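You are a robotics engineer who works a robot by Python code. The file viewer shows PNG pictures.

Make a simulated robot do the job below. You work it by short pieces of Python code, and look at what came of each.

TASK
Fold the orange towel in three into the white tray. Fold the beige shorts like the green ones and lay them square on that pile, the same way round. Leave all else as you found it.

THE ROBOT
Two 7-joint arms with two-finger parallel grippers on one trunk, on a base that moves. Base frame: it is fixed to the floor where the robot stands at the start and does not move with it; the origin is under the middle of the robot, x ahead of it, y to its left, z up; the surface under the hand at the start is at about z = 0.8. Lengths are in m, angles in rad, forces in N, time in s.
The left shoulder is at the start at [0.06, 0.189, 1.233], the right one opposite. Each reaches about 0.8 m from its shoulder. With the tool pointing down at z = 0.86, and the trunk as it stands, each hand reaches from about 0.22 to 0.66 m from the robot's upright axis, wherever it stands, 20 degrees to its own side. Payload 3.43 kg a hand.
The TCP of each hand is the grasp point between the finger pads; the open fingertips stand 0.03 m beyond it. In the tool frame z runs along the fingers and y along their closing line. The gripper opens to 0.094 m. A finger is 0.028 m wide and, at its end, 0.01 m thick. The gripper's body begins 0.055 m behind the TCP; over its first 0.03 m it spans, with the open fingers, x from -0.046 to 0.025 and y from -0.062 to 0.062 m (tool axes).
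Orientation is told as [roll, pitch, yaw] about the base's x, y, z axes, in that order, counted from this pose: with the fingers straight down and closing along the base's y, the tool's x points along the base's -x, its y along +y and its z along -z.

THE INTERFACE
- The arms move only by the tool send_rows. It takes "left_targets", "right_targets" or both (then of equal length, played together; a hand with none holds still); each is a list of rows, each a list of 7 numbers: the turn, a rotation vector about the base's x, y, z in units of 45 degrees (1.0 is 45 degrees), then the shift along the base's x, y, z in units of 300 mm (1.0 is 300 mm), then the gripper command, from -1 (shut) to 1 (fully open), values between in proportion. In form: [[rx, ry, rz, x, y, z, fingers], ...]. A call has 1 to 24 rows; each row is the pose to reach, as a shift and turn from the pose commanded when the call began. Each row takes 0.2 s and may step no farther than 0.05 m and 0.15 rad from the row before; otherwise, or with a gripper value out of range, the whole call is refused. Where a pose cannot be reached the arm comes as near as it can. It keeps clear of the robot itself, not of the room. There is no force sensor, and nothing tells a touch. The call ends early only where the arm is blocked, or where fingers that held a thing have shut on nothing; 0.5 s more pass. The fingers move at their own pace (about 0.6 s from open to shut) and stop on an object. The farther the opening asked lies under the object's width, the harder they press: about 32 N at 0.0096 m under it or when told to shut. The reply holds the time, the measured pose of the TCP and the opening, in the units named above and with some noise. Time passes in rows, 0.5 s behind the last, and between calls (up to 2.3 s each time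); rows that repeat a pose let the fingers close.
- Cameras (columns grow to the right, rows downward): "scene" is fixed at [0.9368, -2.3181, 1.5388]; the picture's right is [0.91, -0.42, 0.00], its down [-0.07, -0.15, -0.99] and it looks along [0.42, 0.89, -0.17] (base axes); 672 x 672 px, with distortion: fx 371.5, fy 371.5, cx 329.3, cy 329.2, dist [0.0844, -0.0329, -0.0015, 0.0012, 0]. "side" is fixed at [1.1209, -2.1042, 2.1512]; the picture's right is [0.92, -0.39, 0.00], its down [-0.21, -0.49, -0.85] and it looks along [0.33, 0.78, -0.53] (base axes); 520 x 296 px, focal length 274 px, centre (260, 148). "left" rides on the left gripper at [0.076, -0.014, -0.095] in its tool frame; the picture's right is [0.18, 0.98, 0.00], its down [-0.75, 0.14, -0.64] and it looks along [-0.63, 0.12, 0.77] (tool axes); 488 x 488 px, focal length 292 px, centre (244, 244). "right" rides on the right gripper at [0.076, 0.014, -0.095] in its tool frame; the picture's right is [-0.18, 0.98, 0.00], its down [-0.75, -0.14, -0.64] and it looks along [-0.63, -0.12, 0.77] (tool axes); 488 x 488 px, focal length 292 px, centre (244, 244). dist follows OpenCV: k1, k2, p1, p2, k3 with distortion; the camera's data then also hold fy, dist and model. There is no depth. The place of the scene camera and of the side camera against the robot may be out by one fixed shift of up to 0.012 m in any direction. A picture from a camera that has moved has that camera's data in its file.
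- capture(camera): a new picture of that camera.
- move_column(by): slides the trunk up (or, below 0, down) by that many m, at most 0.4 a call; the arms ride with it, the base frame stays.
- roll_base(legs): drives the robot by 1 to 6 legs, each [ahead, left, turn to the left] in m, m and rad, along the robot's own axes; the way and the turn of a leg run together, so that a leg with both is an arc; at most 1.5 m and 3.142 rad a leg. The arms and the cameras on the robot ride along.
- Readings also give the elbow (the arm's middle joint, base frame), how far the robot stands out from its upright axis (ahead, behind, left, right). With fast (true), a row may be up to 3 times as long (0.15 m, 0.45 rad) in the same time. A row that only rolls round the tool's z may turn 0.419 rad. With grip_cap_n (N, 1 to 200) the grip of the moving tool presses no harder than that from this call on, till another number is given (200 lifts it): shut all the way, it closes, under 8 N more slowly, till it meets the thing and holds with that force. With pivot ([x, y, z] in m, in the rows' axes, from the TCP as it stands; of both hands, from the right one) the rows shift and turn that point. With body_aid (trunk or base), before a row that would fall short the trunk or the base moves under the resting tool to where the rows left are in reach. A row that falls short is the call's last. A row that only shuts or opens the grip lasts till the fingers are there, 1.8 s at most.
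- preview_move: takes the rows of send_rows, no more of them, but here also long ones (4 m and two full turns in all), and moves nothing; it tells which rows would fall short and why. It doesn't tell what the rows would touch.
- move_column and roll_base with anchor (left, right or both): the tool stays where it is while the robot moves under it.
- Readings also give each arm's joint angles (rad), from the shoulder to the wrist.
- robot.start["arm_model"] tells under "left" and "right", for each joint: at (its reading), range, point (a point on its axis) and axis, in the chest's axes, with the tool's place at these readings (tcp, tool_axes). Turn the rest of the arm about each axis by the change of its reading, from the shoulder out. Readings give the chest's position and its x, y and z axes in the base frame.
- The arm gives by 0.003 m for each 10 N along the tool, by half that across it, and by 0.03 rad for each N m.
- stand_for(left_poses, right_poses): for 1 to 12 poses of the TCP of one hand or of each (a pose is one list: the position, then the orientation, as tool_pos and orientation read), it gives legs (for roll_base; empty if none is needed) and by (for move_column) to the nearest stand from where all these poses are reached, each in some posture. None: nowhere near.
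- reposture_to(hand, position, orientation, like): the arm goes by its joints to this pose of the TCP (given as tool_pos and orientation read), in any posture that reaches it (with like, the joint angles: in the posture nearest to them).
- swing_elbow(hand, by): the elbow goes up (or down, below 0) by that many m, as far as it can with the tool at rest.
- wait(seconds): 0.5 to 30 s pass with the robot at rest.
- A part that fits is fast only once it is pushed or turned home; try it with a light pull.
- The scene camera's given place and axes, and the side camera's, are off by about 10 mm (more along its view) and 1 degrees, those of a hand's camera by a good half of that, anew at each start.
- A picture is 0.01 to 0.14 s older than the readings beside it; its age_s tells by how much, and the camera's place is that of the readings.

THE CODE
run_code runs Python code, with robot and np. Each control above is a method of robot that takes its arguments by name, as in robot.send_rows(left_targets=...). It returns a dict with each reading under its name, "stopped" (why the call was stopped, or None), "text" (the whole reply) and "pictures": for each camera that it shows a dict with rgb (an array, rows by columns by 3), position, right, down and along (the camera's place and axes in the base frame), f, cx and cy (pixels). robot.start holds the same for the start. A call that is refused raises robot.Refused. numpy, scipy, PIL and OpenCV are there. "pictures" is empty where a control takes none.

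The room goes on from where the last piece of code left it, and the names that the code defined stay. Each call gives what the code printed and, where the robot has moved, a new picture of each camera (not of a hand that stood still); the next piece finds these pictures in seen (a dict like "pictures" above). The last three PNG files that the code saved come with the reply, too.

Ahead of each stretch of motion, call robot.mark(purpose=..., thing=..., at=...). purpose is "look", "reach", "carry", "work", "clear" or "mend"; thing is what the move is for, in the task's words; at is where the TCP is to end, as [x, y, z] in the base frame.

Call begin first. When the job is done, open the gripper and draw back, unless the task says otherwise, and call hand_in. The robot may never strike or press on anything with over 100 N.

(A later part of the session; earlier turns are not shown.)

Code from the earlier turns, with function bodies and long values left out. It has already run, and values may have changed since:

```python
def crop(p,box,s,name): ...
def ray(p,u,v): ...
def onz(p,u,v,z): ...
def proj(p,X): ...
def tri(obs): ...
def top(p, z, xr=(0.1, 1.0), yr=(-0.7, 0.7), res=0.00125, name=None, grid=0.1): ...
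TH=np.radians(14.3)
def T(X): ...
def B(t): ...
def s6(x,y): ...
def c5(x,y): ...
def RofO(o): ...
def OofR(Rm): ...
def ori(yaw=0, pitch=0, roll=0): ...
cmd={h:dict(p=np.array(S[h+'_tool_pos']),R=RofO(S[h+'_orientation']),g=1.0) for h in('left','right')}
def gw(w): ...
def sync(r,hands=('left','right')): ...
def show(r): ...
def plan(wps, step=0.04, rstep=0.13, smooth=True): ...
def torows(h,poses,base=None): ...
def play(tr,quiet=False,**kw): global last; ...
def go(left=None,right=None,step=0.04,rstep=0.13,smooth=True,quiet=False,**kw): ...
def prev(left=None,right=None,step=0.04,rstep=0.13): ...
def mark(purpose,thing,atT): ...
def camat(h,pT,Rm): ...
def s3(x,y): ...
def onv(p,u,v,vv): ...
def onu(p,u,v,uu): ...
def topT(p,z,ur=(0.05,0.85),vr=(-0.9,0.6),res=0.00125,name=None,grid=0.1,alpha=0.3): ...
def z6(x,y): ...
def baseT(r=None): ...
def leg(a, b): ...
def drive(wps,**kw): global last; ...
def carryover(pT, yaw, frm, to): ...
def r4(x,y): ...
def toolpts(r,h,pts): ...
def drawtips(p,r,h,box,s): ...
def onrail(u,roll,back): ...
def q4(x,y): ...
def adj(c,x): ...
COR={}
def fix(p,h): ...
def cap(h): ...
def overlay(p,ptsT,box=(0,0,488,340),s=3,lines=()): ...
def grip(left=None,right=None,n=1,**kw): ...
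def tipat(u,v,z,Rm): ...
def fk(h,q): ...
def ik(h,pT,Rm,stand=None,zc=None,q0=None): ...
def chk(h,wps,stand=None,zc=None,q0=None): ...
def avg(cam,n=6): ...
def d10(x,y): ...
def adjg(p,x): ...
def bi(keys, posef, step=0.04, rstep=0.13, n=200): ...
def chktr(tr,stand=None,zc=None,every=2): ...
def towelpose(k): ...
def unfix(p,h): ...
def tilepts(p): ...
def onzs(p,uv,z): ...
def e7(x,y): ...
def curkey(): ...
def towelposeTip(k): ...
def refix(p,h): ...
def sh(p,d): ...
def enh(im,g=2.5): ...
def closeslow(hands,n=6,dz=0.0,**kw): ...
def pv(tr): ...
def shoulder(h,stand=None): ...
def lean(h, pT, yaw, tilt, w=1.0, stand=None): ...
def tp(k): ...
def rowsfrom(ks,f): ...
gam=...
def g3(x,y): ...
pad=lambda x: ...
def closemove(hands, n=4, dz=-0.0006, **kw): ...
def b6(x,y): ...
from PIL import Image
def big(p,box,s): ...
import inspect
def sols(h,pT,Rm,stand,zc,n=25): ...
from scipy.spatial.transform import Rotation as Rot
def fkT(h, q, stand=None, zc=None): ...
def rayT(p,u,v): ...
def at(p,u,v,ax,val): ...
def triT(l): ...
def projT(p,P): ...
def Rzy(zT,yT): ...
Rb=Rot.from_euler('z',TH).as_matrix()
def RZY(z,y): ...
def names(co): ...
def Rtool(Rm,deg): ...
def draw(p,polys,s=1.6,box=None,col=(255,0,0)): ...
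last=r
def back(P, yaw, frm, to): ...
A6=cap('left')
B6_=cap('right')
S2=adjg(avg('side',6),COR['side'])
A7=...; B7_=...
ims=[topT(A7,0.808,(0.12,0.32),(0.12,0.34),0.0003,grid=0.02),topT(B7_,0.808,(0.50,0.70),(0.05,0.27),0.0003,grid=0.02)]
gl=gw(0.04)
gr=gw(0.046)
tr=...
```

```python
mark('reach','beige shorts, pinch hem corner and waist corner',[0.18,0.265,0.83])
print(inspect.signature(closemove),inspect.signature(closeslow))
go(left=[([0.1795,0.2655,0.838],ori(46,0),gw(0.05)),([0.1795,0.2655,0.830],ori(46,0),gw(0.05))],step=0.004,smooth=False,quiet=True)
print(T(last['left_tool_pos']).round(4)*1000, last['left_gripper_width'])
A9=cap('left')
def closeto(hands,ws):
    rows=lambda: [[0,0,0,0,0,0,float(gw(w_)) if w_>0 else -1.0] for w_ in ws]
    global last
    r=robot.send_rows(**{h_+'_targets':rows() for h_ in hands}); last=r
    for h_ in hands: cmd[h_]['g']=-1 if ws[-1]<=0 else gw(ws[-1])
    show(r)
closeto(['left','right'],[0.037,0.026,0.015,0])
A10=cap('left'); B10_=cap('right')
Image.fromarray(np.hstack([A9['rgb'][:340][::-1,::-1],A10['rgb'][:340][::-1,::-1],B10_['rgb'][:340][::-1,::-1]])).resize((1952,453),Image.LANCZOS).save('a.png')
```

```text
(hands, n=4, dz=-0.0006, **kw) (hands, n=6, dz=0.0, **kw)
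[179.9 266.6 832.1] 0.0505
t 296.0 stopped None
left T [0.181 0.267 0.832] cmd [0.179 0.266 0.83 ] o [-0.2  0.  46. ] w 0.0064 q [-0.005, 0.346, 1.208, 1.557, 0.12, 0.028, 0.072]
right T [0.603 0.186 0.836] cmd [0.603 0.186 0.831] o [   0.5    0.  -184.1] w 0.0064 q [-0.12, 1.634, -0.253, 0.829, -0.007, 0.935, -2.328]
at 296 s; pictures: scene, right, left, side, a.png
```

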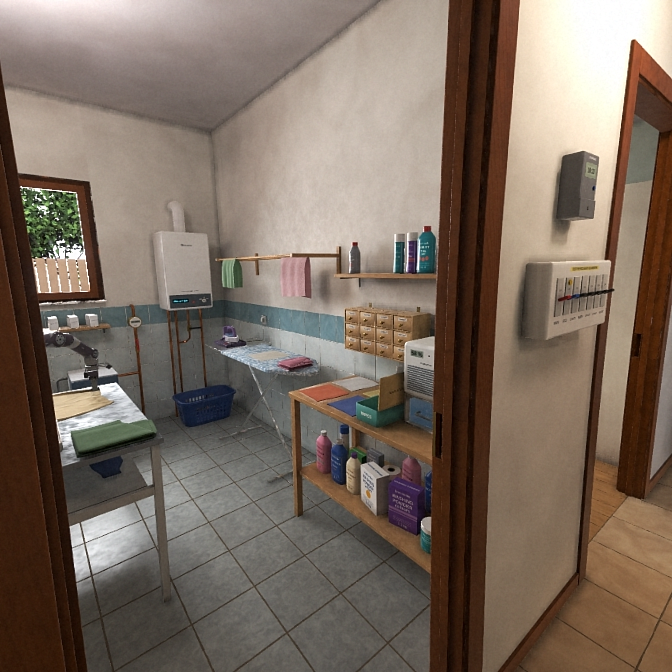

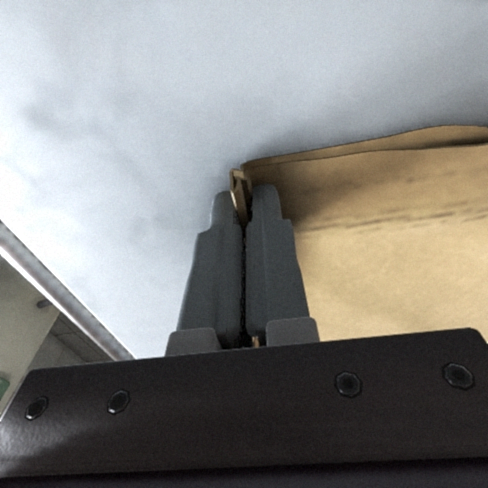

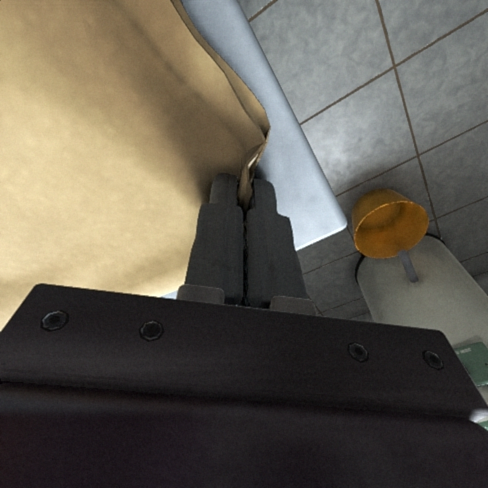

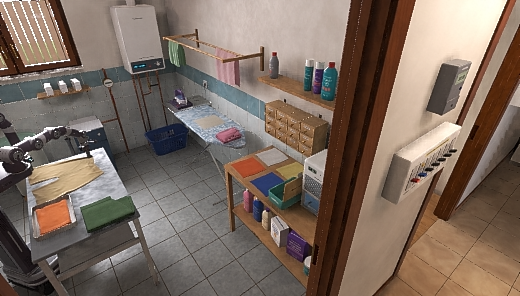

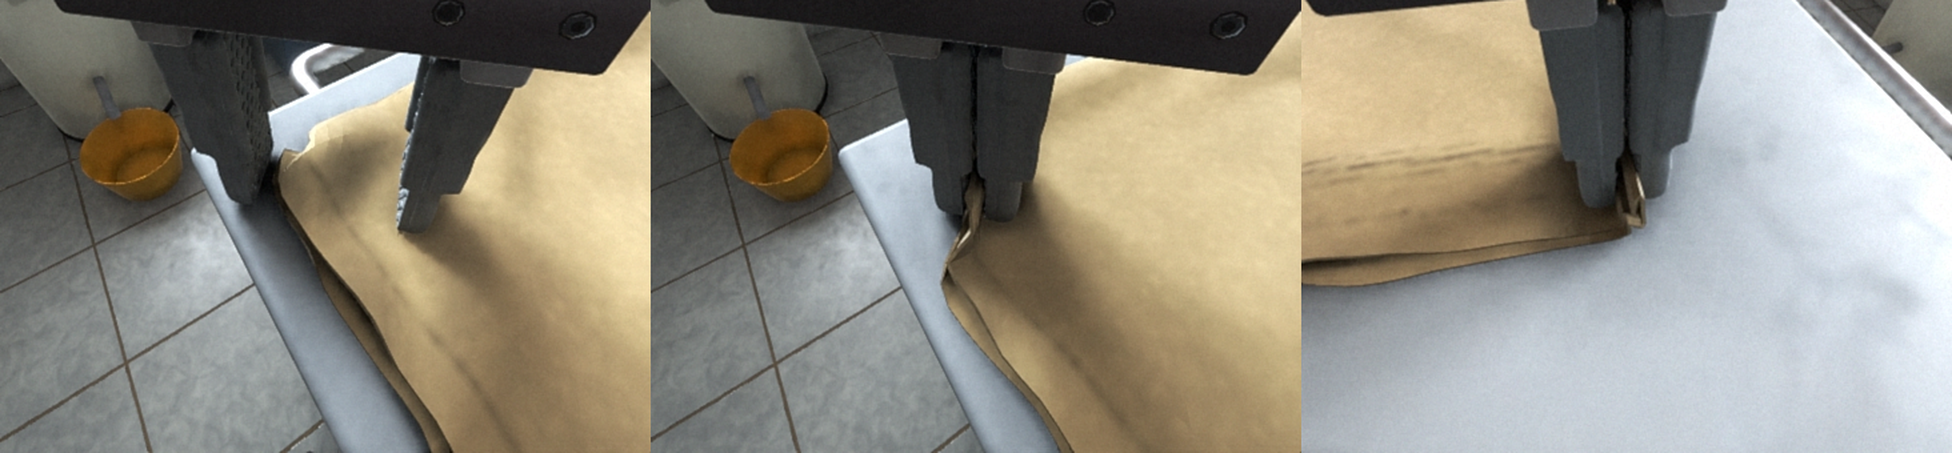

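```python
S3=adjg(avg('side',6),COR['side'])
i1=topT(S2,0.805,(0.10,0.72),(-0.35,0.35),0.0009,grid=0.05); i2=topT(S3,0.805,(0.10,0.72),(-0.35,0.35),0.0009,grid=0.05)
Image.fromarray(np.hstack([i1,i2])).save('a.png')
```

```text
at 296 s; pictures: a.png
```

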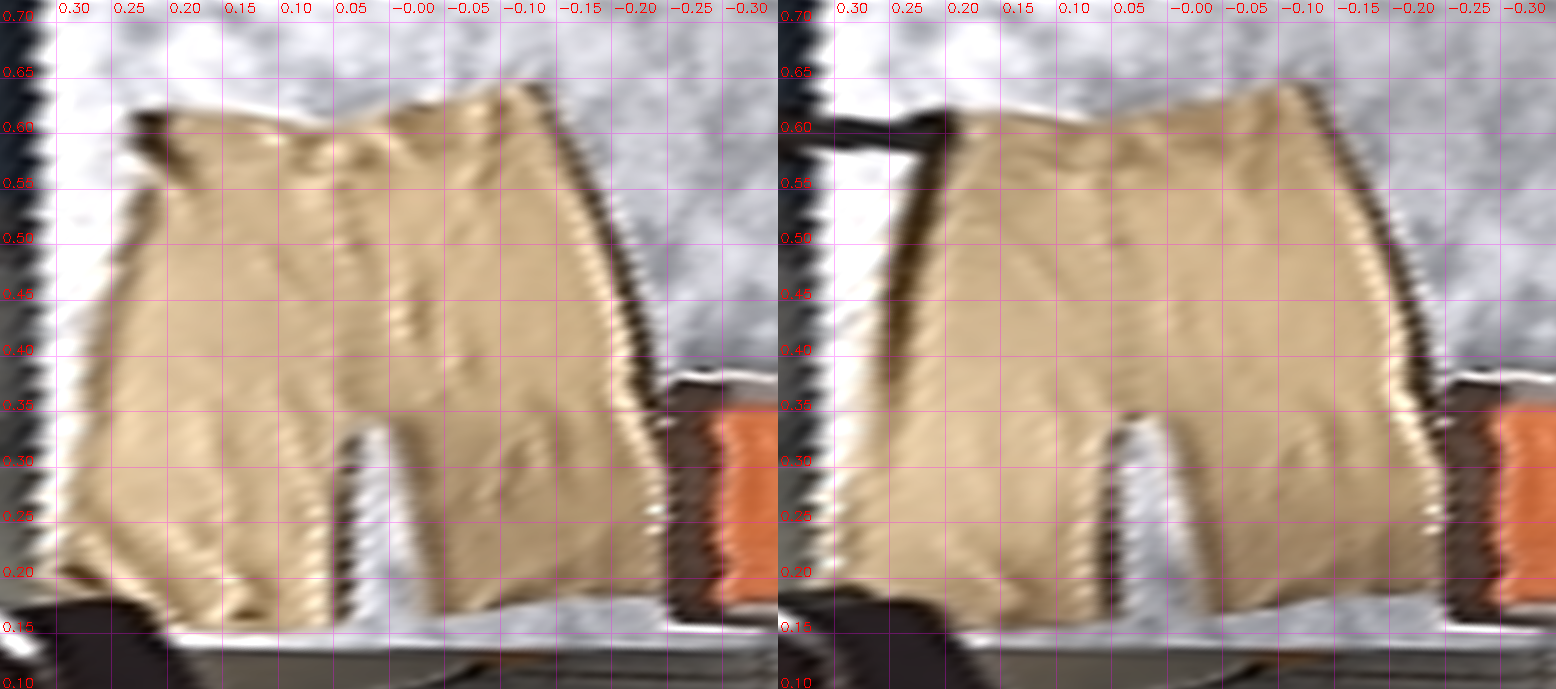

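```python
def tilt(Rm,head,deg):
    # tilt the fingers by deg toward table heading 'head'
    hd=np.radians(head)+TH; ax=np.array([np.sin(hd),-np.cos(hd),0.0])
    return Rot.from_rotvec(ax*np.radians(deg)).as_matrix()@Rm
print((Rb.T@tilt(ori(0,0),0,20))[:,2])
def tcp_for(tipP,Rm): return np.array(tipP,float)-0.03*(Rb.T@Rm)[:,2]
RRa=tilt(ori(180,0),55,25)
wl=[([0.183,0.258,0.87],ori(40,0),-1),([0.195,0.228,0.94],ori(22,0),-1),([0.212,0.175,0.99],ori(0,0),-1)]
wr=[(tcp_for([0.602,0.178,0.83],tilt(ori(177,0),55,6)),tilt(ori(177,0),55,6),-1),(tcp_for([0.603,0.16,0.87],tilt(ori(178,0),55,16)),tilt(ori(178,0),55,16),-1),(tcp_for([0.605,0.13,0.90],RRa),RRa,-1)]
trA=plan({'left':wl,'right':wr},0.025,0.11); chktr(trA); ok=pv(trA)
# emulate the end poses from the present stand (base will be 0.37 further right)
dv=np.array([0,0.37,0])
RRe=tilt(ori(190,0),60,28)
trE=plan({'left':wl+[(np.array([0.222,-0.268,0.845])+dv,ori(-40,0),-1)],'right':wr+[(tcp_for([0.605,-0.08,0.90],RRa)+dv,RRa,-1),(tcp_for([0.622,-0.122,0.815],RRe)+dv,RRe,-1)]},0.049,0.148)
chktr(trE); ok=pv(trE)
```

```text
[ 0.342 -0.    -0.94 ]
left 9 rows; end q [-0.39 -0.14  0.96  1.93  0.    0.4  -0.24] short: []
right 9 rows; end q [ 0.04  0.45  1.17  0.78  0.45  0.36 -2.95] short: []
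9 every row is in reach
Traceback (most recent call last):
  File "code111", line 15, in <module>
    trE=plan({'left':wl+[(np.array([0.222,-0.268,0.845])+dv,ori(-40,0),-1)],'right':wr+[(tcp_for([0.605,-0.08,0.90],RRa)+dv,RRa,-1),(tcp_for([0.622,-0.122,0.815],RRe)+dv,RRe,-1)]},0.049,0.148)
  File "code4", line 40, in plan
    if smooth and n>1: pp=B(PchipInterpolator(s,T(Pp))(ts))
                            ~~~~~~~~~~~~~~~~~^^^^^^^^^
ValueError: The length of `y` along `axis`=0 doesn't match the length of `x`
at 296 s; pictures: scene, side
```

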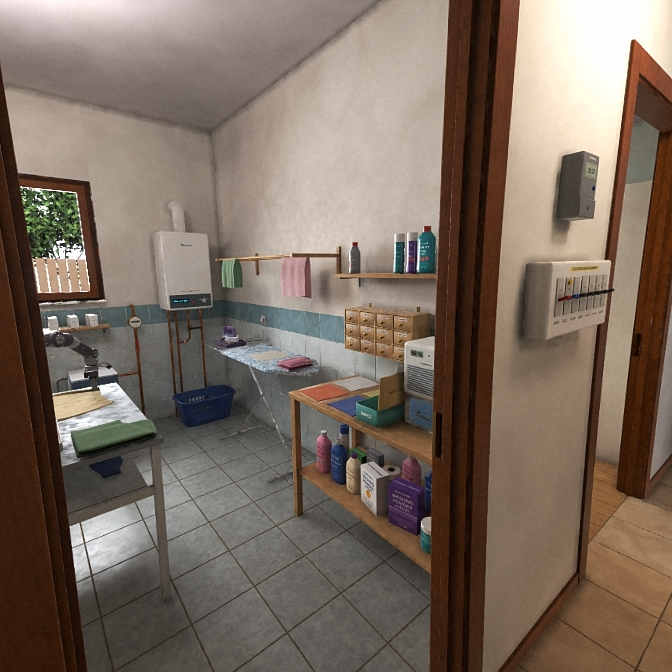

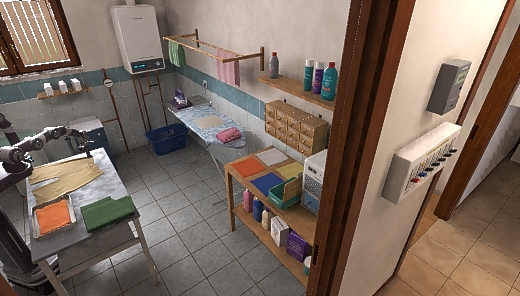

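```python
RRa=tilt(ori(172,0),48,25)
R_1=tilt(ori(175,0),48,6); R_2=tilt(ori(173,0),48,16)
wr=[(tcp_for([0.602,0.178,0.83],R_1),R_1,-1),(tcp_for([0.603,0.16,0.87],R_2),R_2,-1),(tcp_for([0.605,0.13,0.90],RRa),RRa,-1)]
RRe=tilt(ori(186,0),62,28)
trE=plan({'left':wl+[wl[-1],(np.array([0.222,-0.268,0.845])+dv,ori(-40,0),-1)],'right':wr+[(tcp_for([0.605,-0.08,0.90],RRa)+dv,RRa,-1),(tcp_for([0.622,-0.122,0.815],RRe)+dv,RRe,-1)]},0.049,0.148)
chktr(trE); ok=pv(trE)
trA=plan({'left':wl,'right':wr},0.025,0.11); chktr(trA)
```

```text
left 21 rows; end q [-0.68  0.3   1.2   1.59  0.03  0.05 -0.67] short: []
right 21 rows; end q [-0.1   1.19  0.52  0.66  0.5   0.35 -2.95] short: []
21 every row is in reach
left 9 rows; end q [-0.39 -0.14  0.96  1.93  0.    0.4  -0.24] short: []
right 9 rows; end q [ 0.01  0.62  0.72  1.24  0.59  0.17 -2.95] short: []
at 296 s; pictures: scene, side
```

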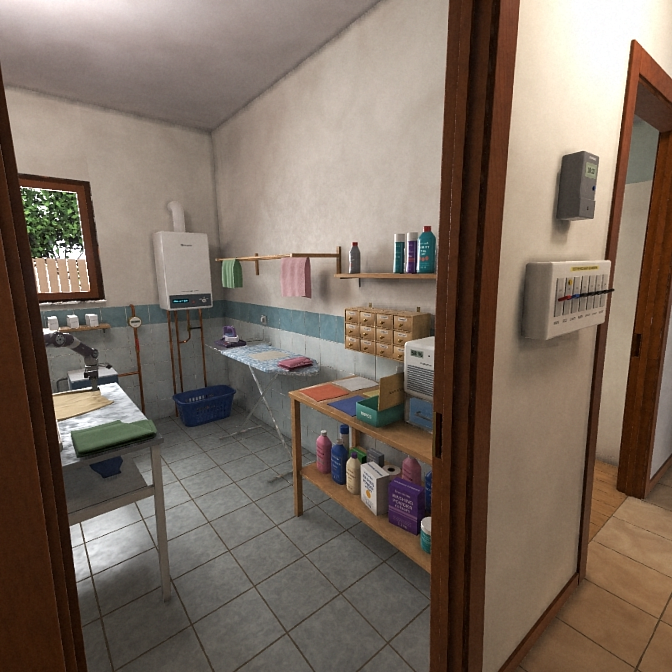

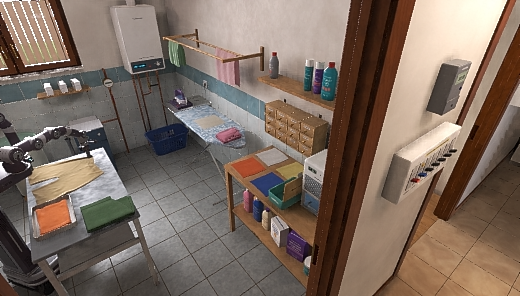

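```python
RRa=tilt(ori(174,0),42,24)
R_1=tilt(ori(175,0),42,6); R_2=tilt(ori(174,0),42,16)
wr=[(tcp_for([0.602,0.178,0.83],R_1),R_1,-1),(tcp_for([0.603,0.16,0.87],R_2),R_2,-1),(tcp_for([0.605,0.13,0.90],RRa),RRa,-1)]
trA=plan({'left':wl,'right':wr},0.025,0.11)
mark('work','beige shorts, fold lengthwise',[0.222,-0.268,0.845])
play(trA)
def side(dvv,**kw):
    global last
    b=baseT(); a=np.radians(b[2])
    r=robot.roll_base(legs=[[float(dvv*np.sin(a)),float(dvv*np.cos(a)),0.0]],**kw); last=r; sync(r); print('base',baseT()); show(r)
A11=cap('left'); B11_=cap('right')
if min(last['left_gripper_width'],last['right_gripper_width'])>0.002:
    side(-0.205)
    A12=cap('left'); B12_=cap('right')
S4=avg('side',3); big(S4,(0,120,150,260),7).save('b.png')
```

```text
t 298.9 stopped None
left T [0.212 0.176 0.99 ] cmd [0.212 0.175 0.99 ] o [ 0.2  0.  -0.1] w 0.0032 q [-0.394, 0.271, 0.372, 2.327, -0.021, 0.171, -0.204]
right T [0.596 0.122 0.928] cmd [0.596 0.122 0.927] o [ -18.3   15.5 -188.4] w 0.0061 q [-0.016, 0.689, 0.581, 1.349, 0.394, 0.117, -2.789]
base [ 0.028 -0.275 35.089]
t 301.4 stopped None
left T [ 0.209 -0.031  0.99 ] cmd [ 0.209 -0.031  0.99 ] o [0.1 0.  0. ] w 0.0032 q [-0.393, 0.272, 0.372, 2.325, -0.012, 0.169, -0.213]
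right T [ 0.593 -0.085  0.928] cmd [ 0.593 -0.085  0.928] o [ -18.2   15.7 -188.3] w 0.0061 q [-0.019, 0.691, 0.571, 1.361, 0.379, 0.11, -2.775]
at 302 s; pictures: scene, right, left, side, b.png
```

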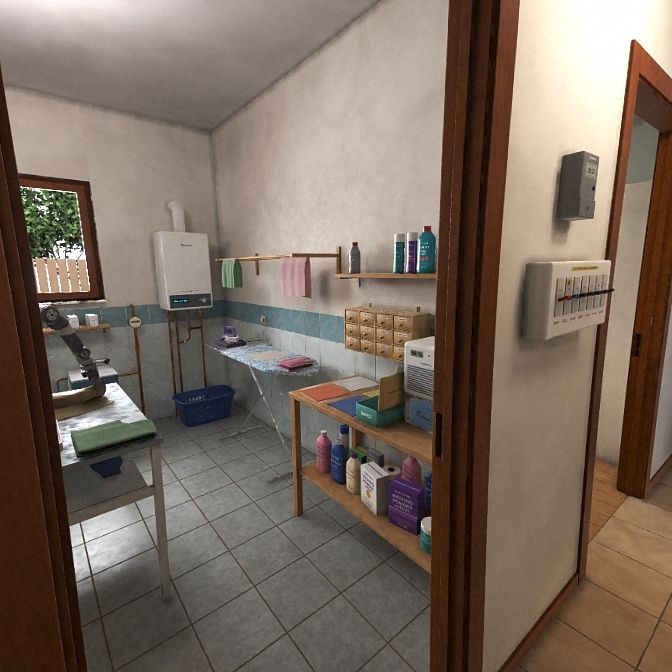

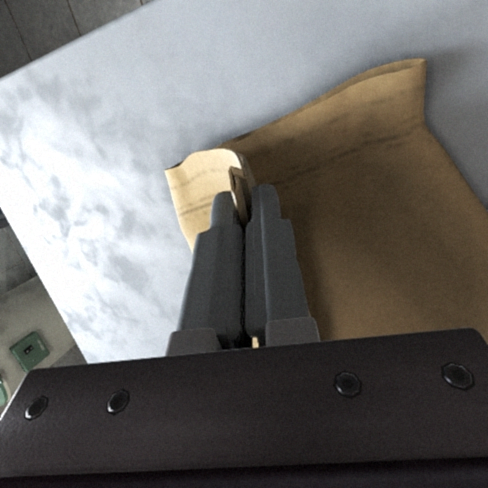

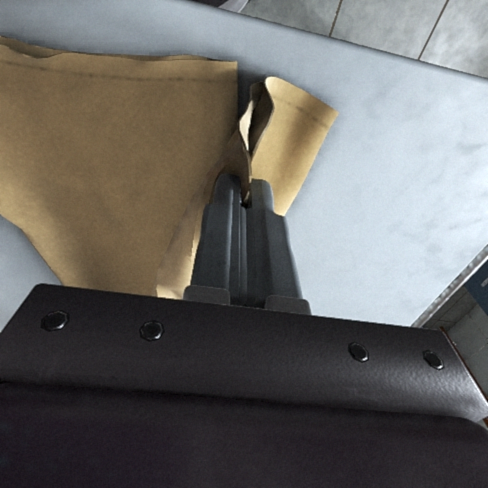

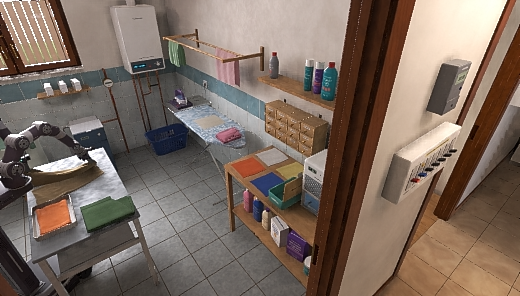

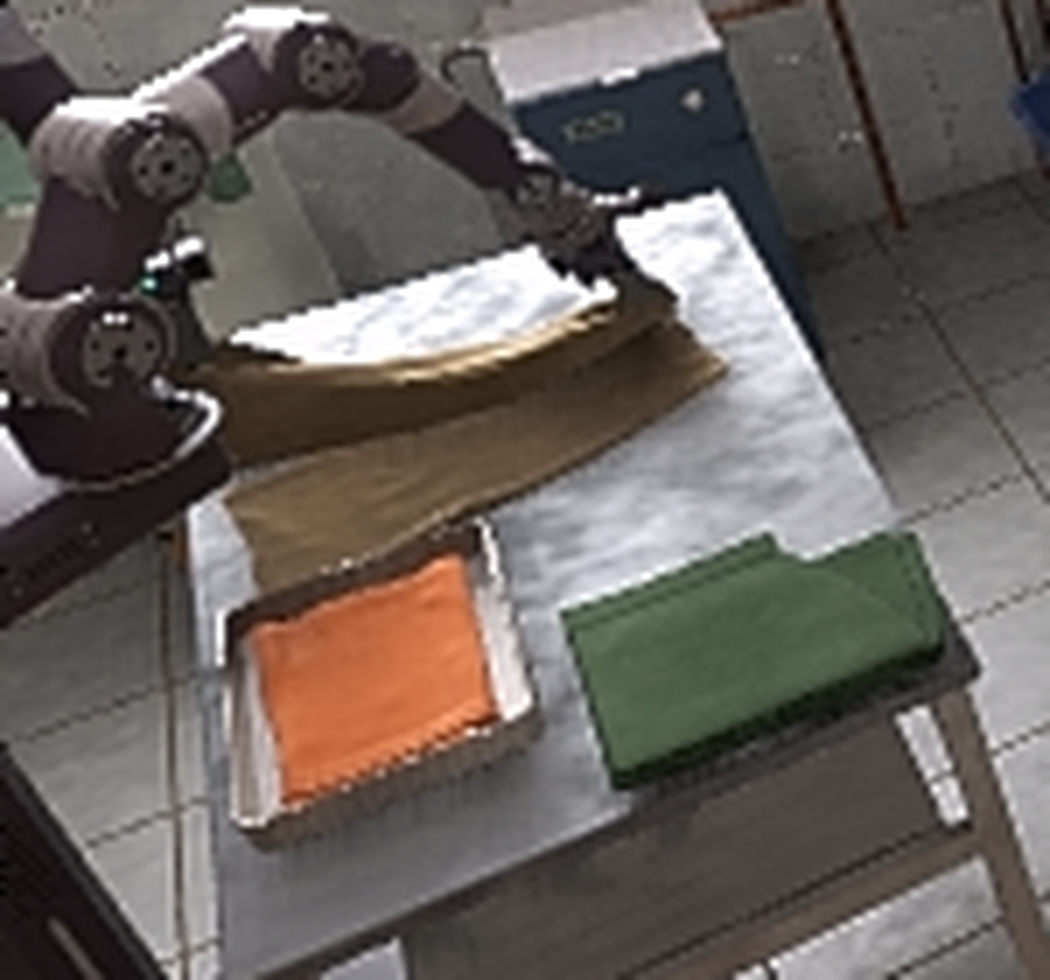

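```python
for px in [(338,112),(270,77),(284,214),(237,62),(0,38),(0,215),(60,283),(165,290)]:
    print(px,at(A12,*px,2,0.803))
print('waist corner',at(B12_,426,59,2,0.805),at(B12_,426,120,2,0.805),at(B12_,487,205,2,0.805),'fold',at(B12_,166,170,2,0.82))
Image.fromarray(np.hstack([np.array(big(A11,(60,0,420,300),2.3))[::-1,::-1],np.array(big(A12,(60,0,420,300),2.3))[::-1,::-1]])).save('a.png')
```

```text
(338, 112) [0.192 0.058 0.803]
(270, 77) [ 0.177 -0.01   0.803]
(284, 214) [0.309 0.041 0.803]
(237, 62) [ 0.172 -0.039  0.803]
(0, 38) [ 0.193 -0.224  0.803]
(0, 215) [ 0.372 -0.277  0.803]
(60, 283) [ 0.479 -0.232  0.803]
(165, 290) [ 0.467 -0.089  0.803]
waist corner [ 0.651 -0.16   0.805] [ 0.619 -0.16   0.805] [ 0.561 -0.193  0.805] fold [0.622 0.023 0.82 ]
at 302 s; pictures: a.png
```

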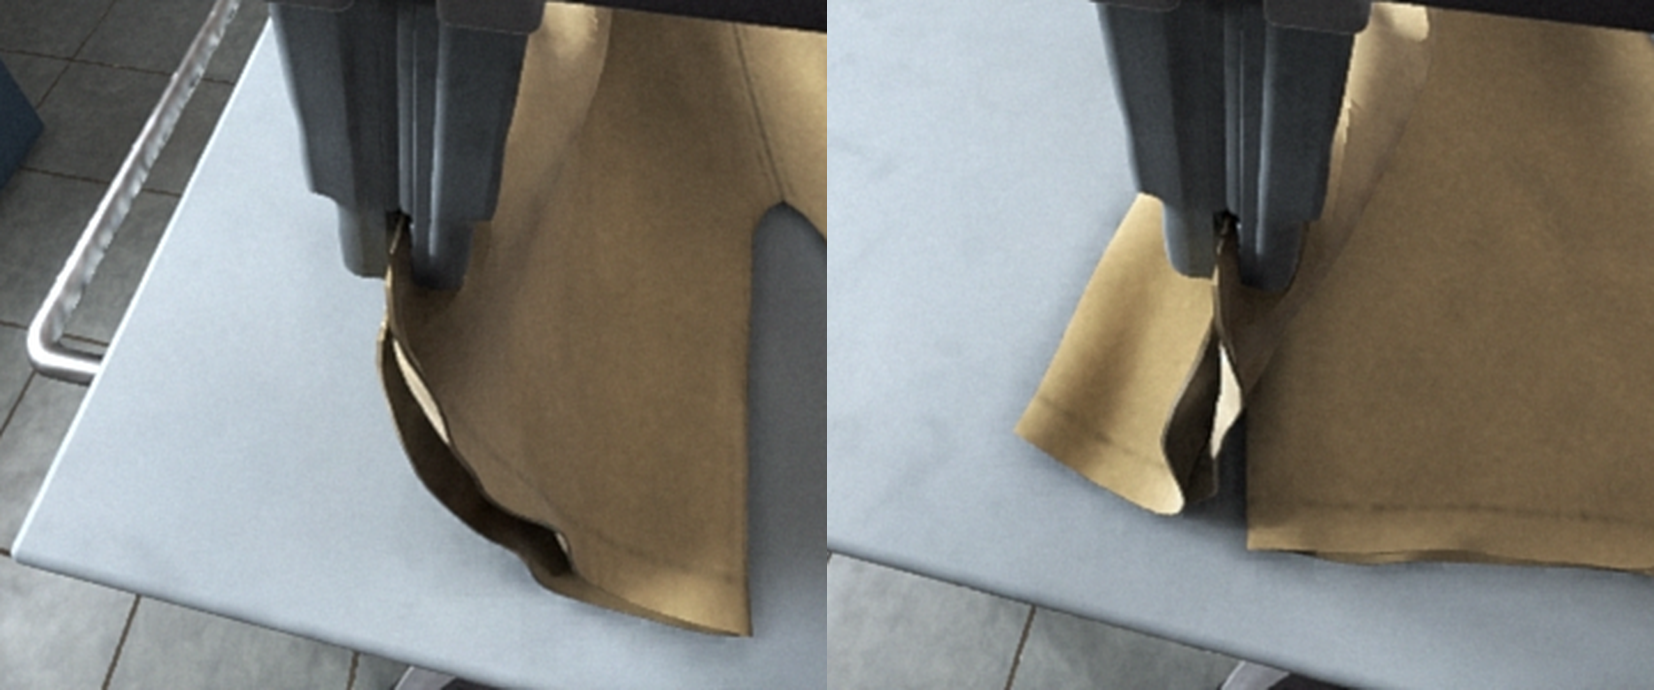

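```python
side(-0.165,anchor='both')
RRe=tilt(ori(183,0),58,27)
def Rmix(Ra,Rb_,t): return Rot.from_rotvec(t*Rot.from_matrix(Rb_@Ra.T).as_rotvec()).as_matrix()@Ra
Rn=cmd['right']['R']
wl=[([0.207,-0.052,1.042],ori(-6,0),-1),([0.211,-0.13,0.987],ori(-16,0),-1),([0.217,-0.205,0.917],ori(-28,0),-1),([0.221,-0.243,0.873],ori(-35,0),-1)]
wr=[(tcp_for(P_,Rmix(Rn,RRe,t_)),Rmix(Rn,RRe,t_),-1) for P_,t_ in [([0.604,-0.075,0.90],0.1),([0.612,-0.088,0.885],0.4),([0.62,-0.104,0.862],0.75),([0.625,-0.115,0.84],1.0)]]
tr=plan({'left':wl,'right':wr},0.025,0.11); chktr(tr)
if pv(tr):
    play(tr)
    A13=cap('left'); B13_=cap('right')
    Image.fromarray(np.hstack([A13['rgb'][:340][::-1,::-1],B13_['rgb'][:340][::-1,::-1]])).resize((1708,595),Image.LANCZOS).save('a.png')
    S4=adjg(avg('side',4),COR['side']); big(S4,(0,120,150,260),7).save('b.png')
```

```text
base [ 0.03  -0.442 35.375]
t 306.1 stopped None
left T [ 0.209 -0.03   0.989] cmd [ 0.209 -0.03   0.989] o [ 0.2  0.  -0.1] w 0.0032 q [0.126, 0.431, 0.291, 2.063, -0.009, 0.353, -0.733]
right T [ 0.593 -0.085  0.928] cmd [ 0.593 -0.085  0.928] o [ -18.1   15.8 -188.4] w 0.0061 q [-0.269, 1.185, 0.145, 0.929, -0.138, 0.475, -2.046]
left 13 rows; end q [-0.57  0.64  0.55  2.09 -0.01 -0.14 -0.65] short: []
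right 13 rows; end q [-0.14  1.25  0.26  0.87  0.38  0.32 -2.77] short: []
13 every row is in reach
t 309.3 stopped None
left T [ 0.221 -0.244  0.873] cmd [ 0.221 -0.243  0.873] o [ -0.1  -0.1 -34.9] w 0.0035 q [-0.586, 0.623, 0.574, 2.082, -0.009, -0.14, -0.63]
right T [ 0.617 -0.128  0.866] cmd [ 0.618 -0.127  0.867] o [ -22.9   15.1 -180.3] w 0.0061 q [-0.133, 1.229, 0.272, 0.902, 0.412, 0.3, -2.81]
at 310 s; pictures: scene, right, left, side, a.png, b.png
```

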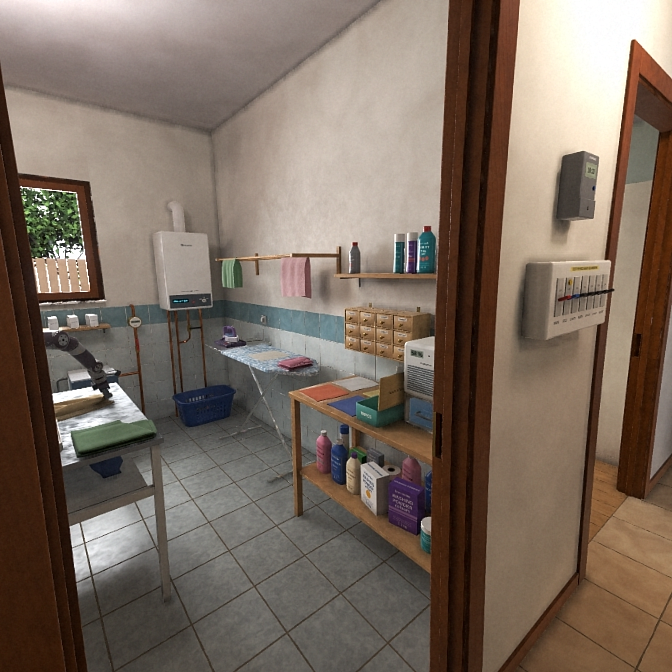

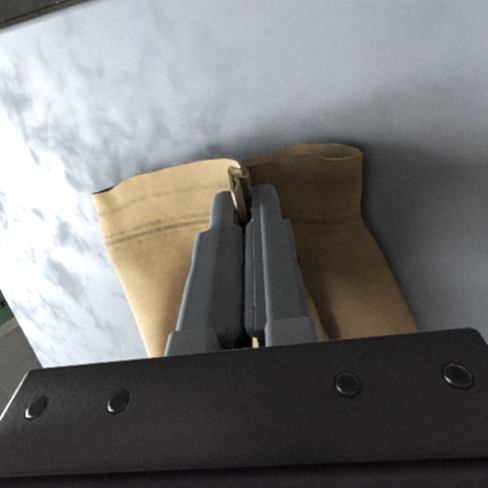

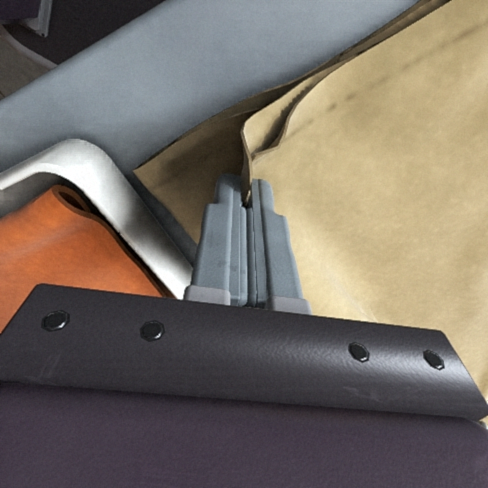

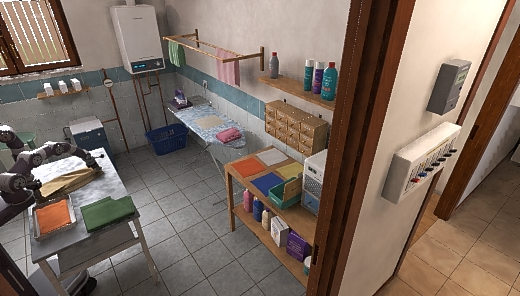

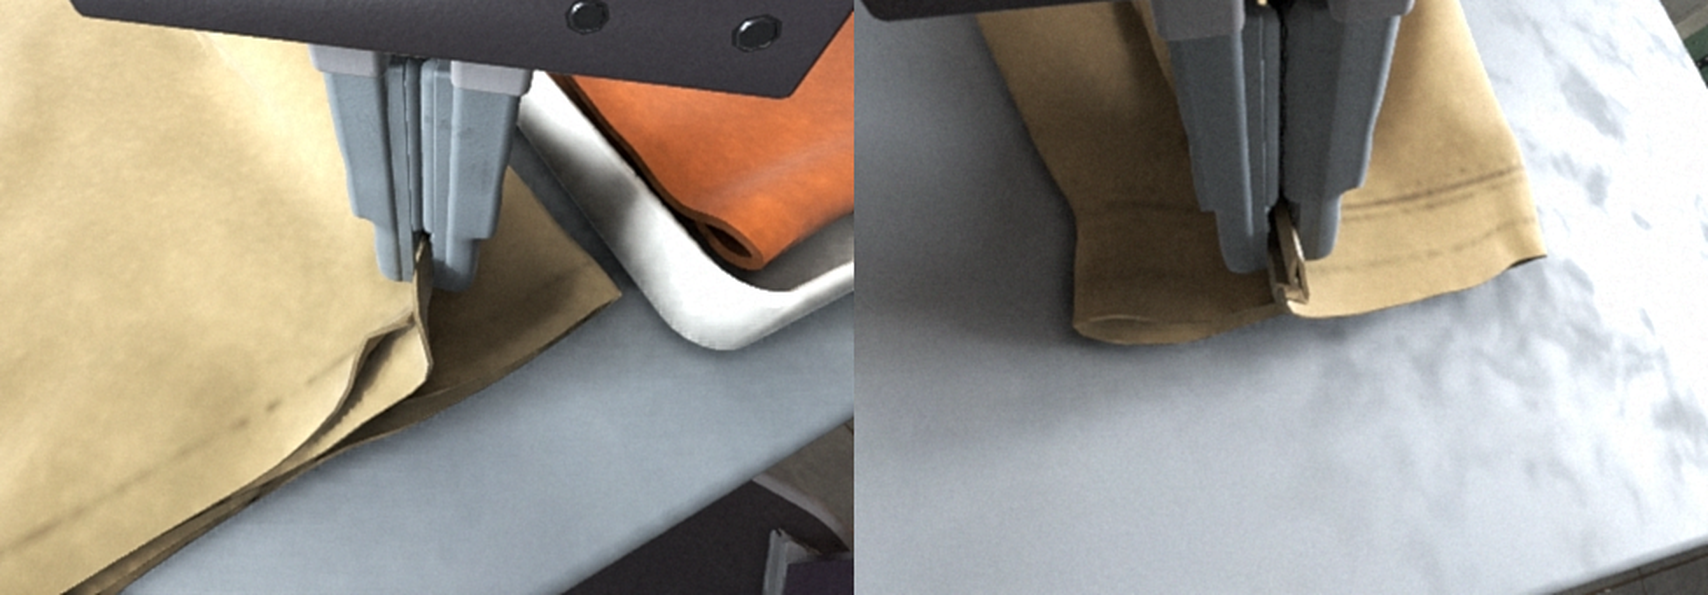

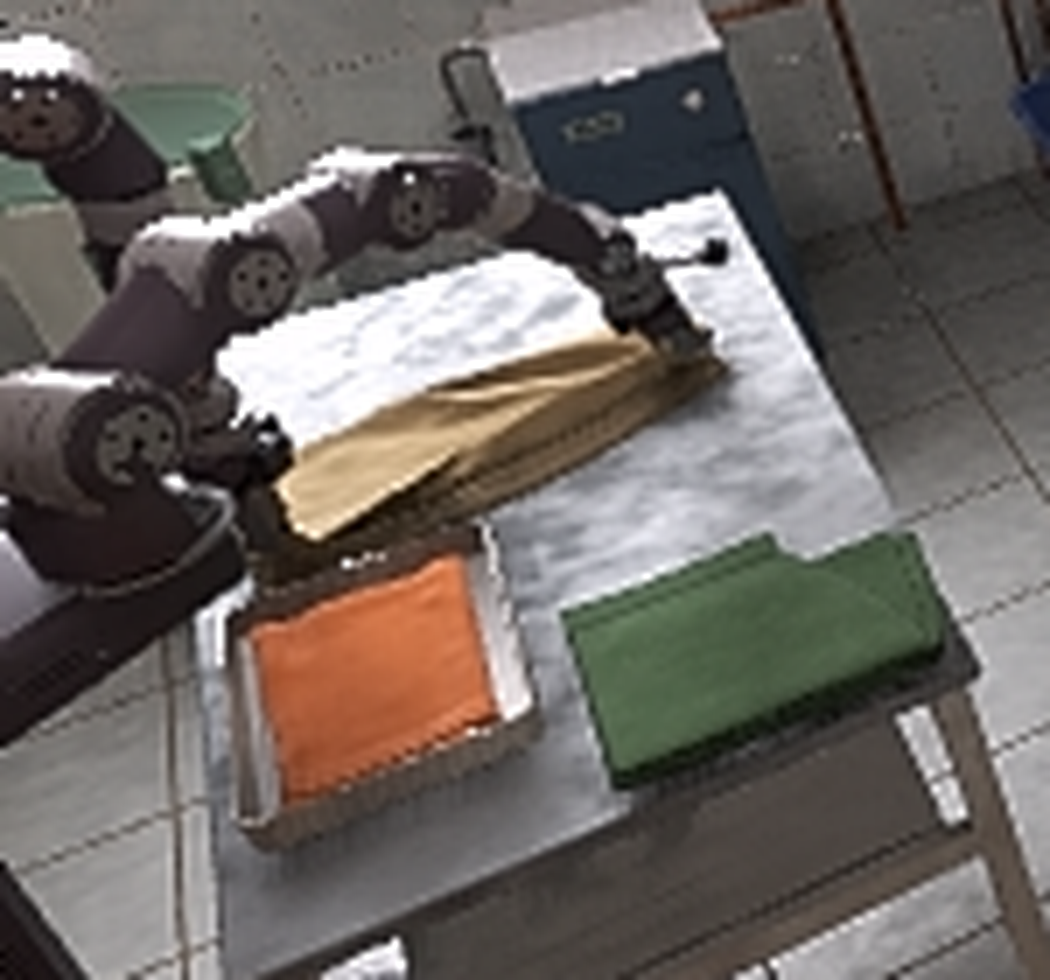

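```python
SC2=avg('scene',6); S4=adjg(avg('side',8),COR['side'])
a=big(S4,(30,160,110,210),14); b=big(SC2,(50,380,130,430),14)
Image.fromarray(np.vstack([gam(np.array(a),0.75),gam(np.array(b),0.75)]).astype(np.uint8)).save('a.png')
print('hem corner',at(A13,133,171,2,0.803),'waist corner',at(B13_,362,151,2,0.806),at(B13_,93,194,2,0.812),at(B13_,150,357,2,0.812),at(B13_,417,330,2,0.805))
print(triT([(B12_,426,59),(B13_,362,151)]))
Image.fromarray(gam(np.array(big(B13_,(230,120,440,350),4))[::-1,::-1],0.7).astype(np.uint8)).save('b.png')
```

```text
hem corner [ 0.196 -0.305  0.803] waist corner [ 0.649 -0.16   0.806] [0.621 0.027 0.812] [0.454 0.02  0.812] [ 0.551 -0.197  0.805]
(array([ 0.65 , -0.16 ,  0.811]), [array([1.1, 0.7]), array([-1. , -1.1])])
at 310 s; pictures: a.png, b.png
```

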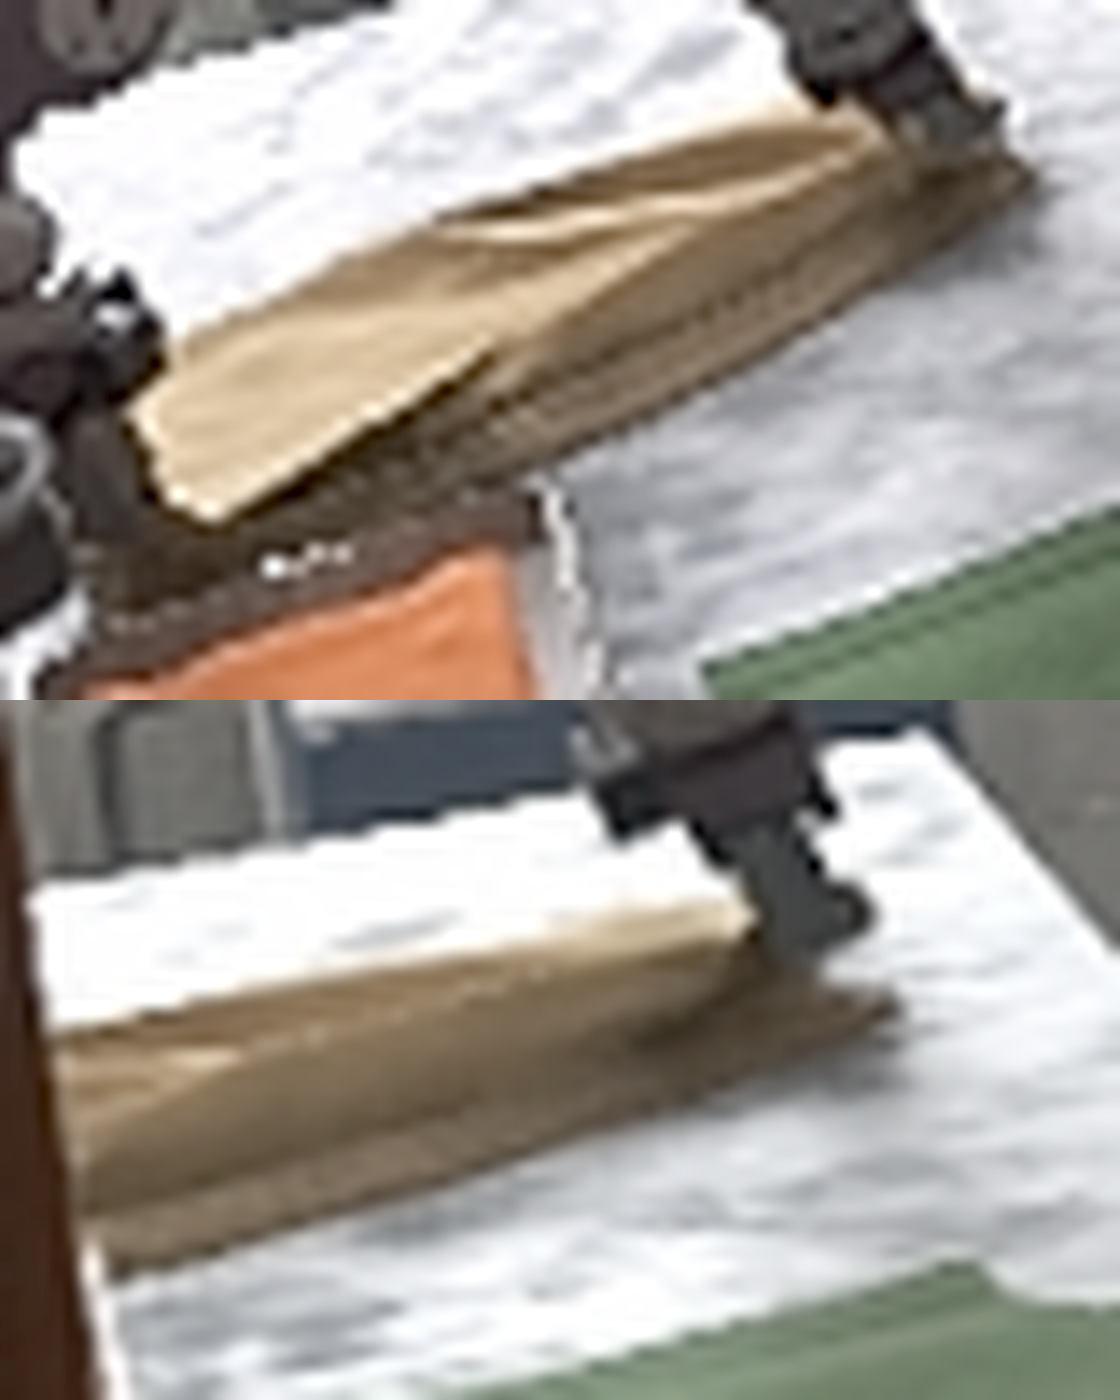

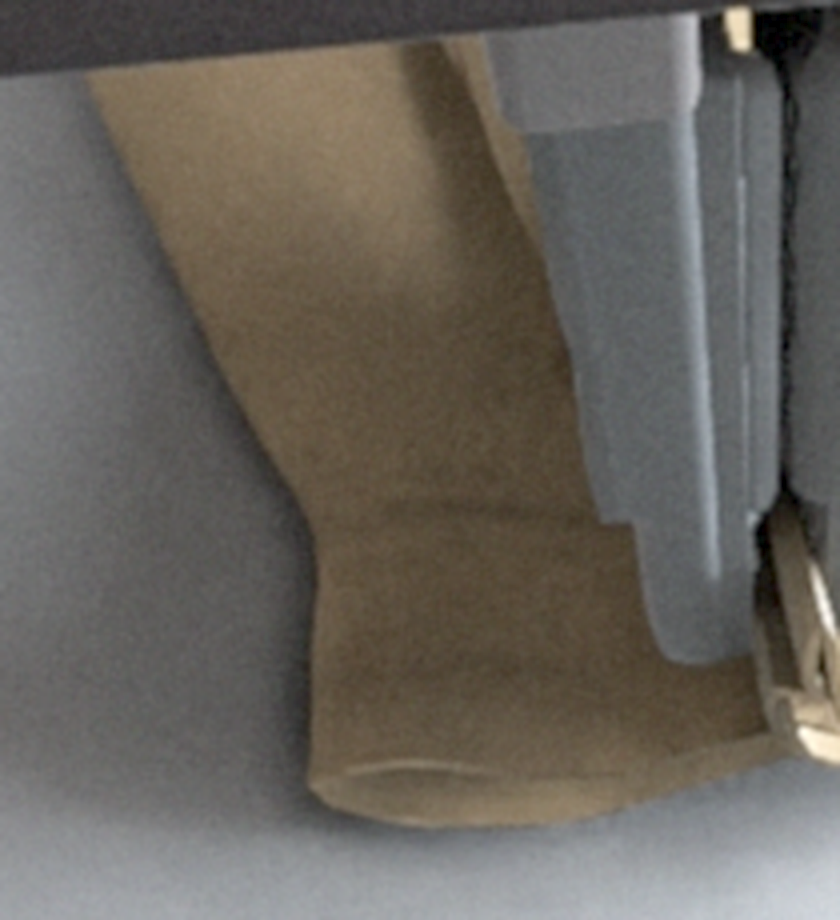

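```python
go(left=[([0.219,-0.25,0.893],ori(-35,0),-1),([0.215,-0.268,0.903],ori(-35,0),-1)],right=[(tcp_for([0.626,-0.116,0.856],RRe),RRe,-1),(tcp_for([0.628,-0.12,0.866],RRe),RRe,-1)],step=0.012)
A14=cap('left'); B14_=cap('right')
SC2=avg('scene',4); S4=adjg(avg('side',6),COR['side'])
a=big(S4,(30,160,110,210),14); b=big(SC2,(50,380,130,430),14)
Image.fromarray(np.vstack([gam(np.array(a),0.75),gam(np.array(b),0.75)]).astype(np.uint8)).save('a.png')
```

```text
t 311.3 stopped None
left T [ 0.216 -0.269  0.904] cmd [ 0.215 -0.268  0.903] o [  0.1  -0.4 -34.9] w 0.0035 q [-0.686, 0.517, 0.543, 2.166, -0.014, -0.091, -0.525]
right T [ 0.62  -0.132  0.893] cmd [ 0.621 -0.132  0.893] o [ -22.8   15.  -180.3] w 0.0061 q [-0.122, 1.148, 0.283, 0.953, 0.403, 0.323, -2.808]
at 312 s; pictures: scene, right, left, side, a.png
```

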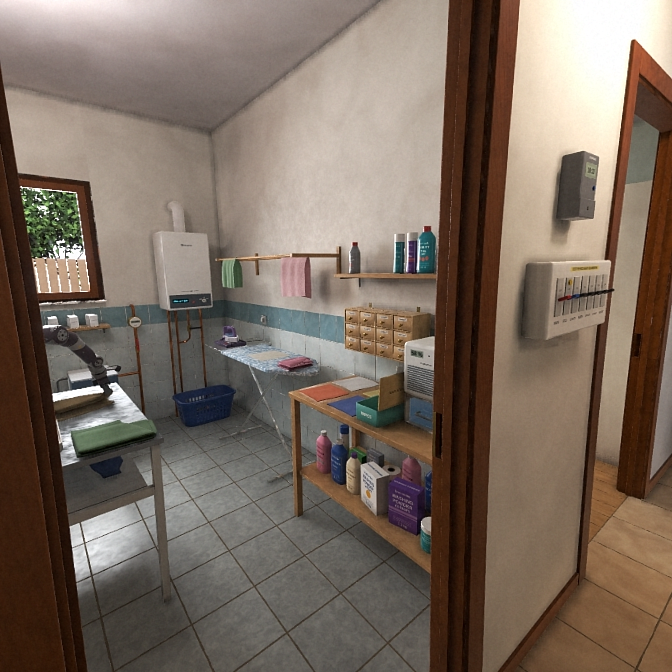

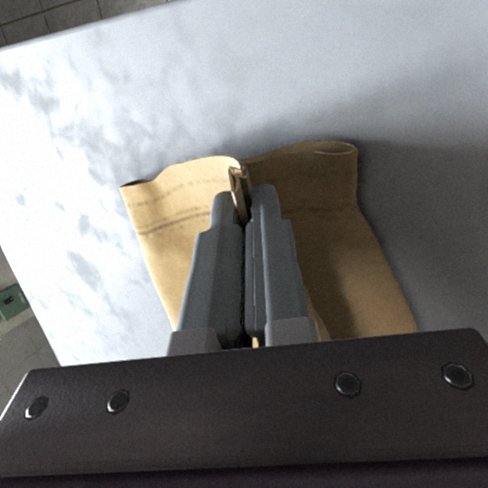

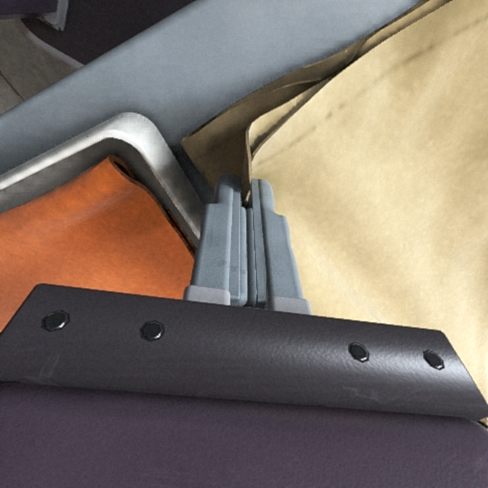

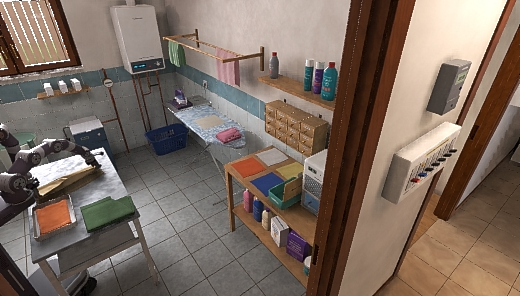

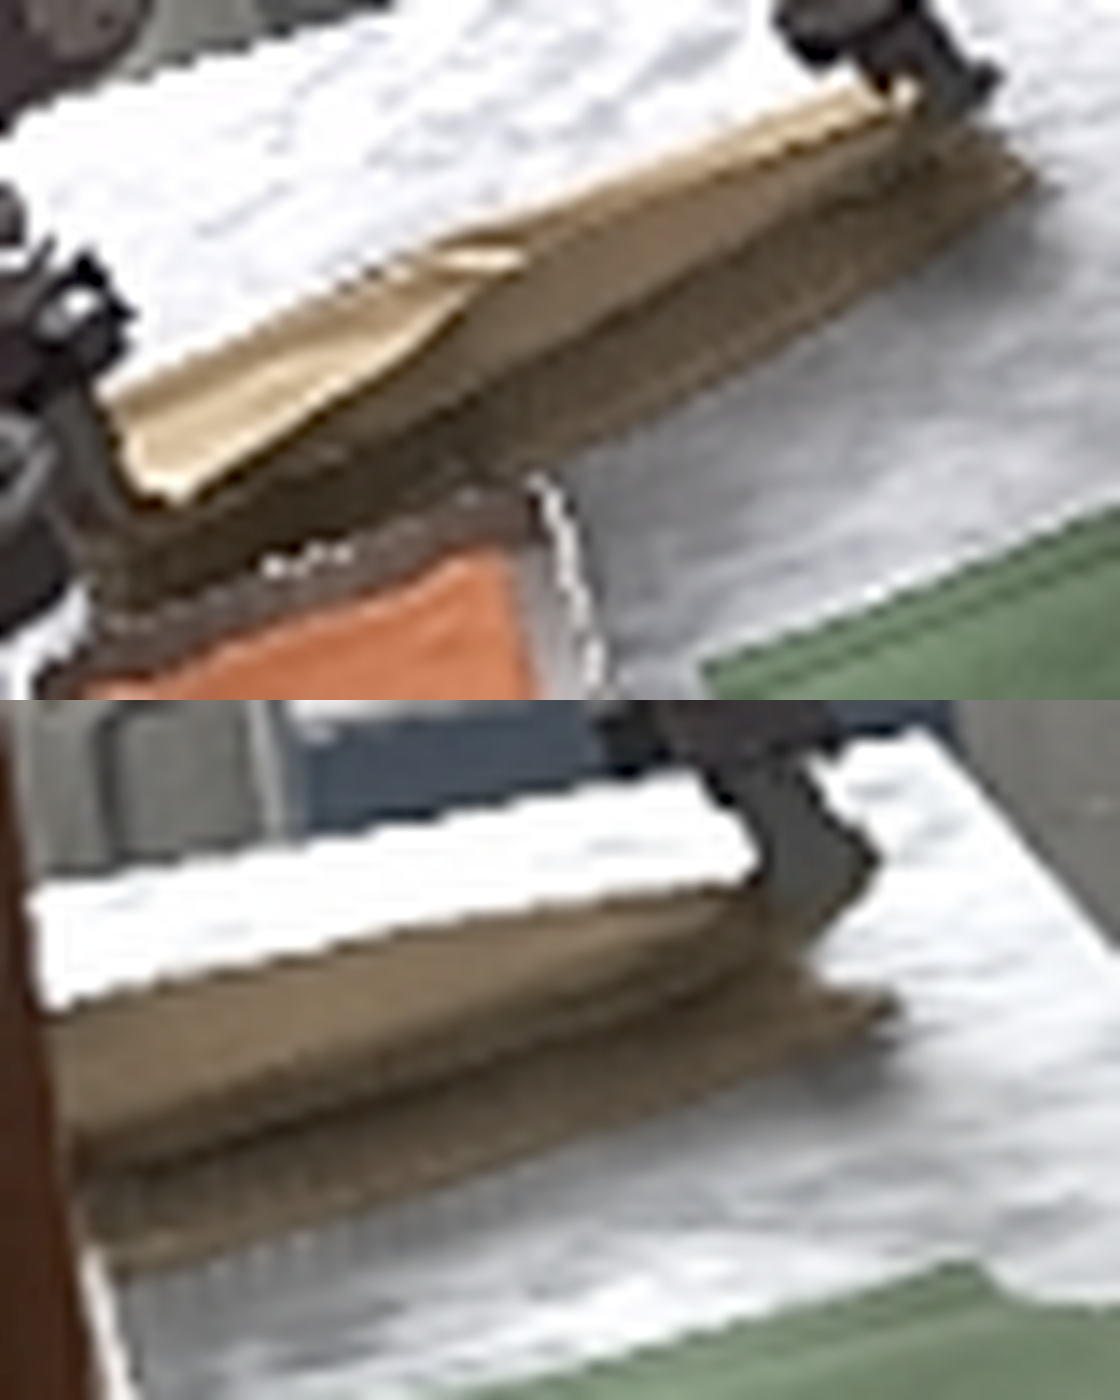

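```python
SCc=adjg(SC2,COR['scene']) if 'scene' in COR else SC2
print(COR.keys())
low=[(0.65,-0.16,0.803),(0.619,-0.16,0.803),(0.551,-0.197,0.803),(0.479,-0.232,0.803),(0.372,-0.262,0.803),(0.196,-0.305,0.803)]
chord=[(0.628,-0.12,0.866),(0.216,-0.269,0.874)]
def mid_(v_,z_): return [(0.46,v_,z_)]
polys=[low,chord,mid_(-0.18,0.82),mid_(-0.22,0.82),mid_(-0.18,0.84),mid_(-0.13,0.86)]
cols=[(255,0,0),(0,0,255),(0,255,0),(255,255,0),(0,255,255),(255,0,255)]
a=draw(S4,polys,14,(30,160,110,210),cols); b=draw(SCc,polys,14,(50,380,130,430),cols)
Image.fromarray(np.vstack([gam(np.array(a),0.75),gam(np.array(b),0.75)]).astype(np.uint8)).save('a.png')
c=draw(B14_,polys,4,(230,120,440,380),cols); Image.fromarray(gam(np.array(c)[::-1,::-1],0.7).astype(np.uint8)).save('b.png')
```

```text
dict_keys(['left', 'right', 'side'])
at 312 s; pictures: a.png, b.png
```

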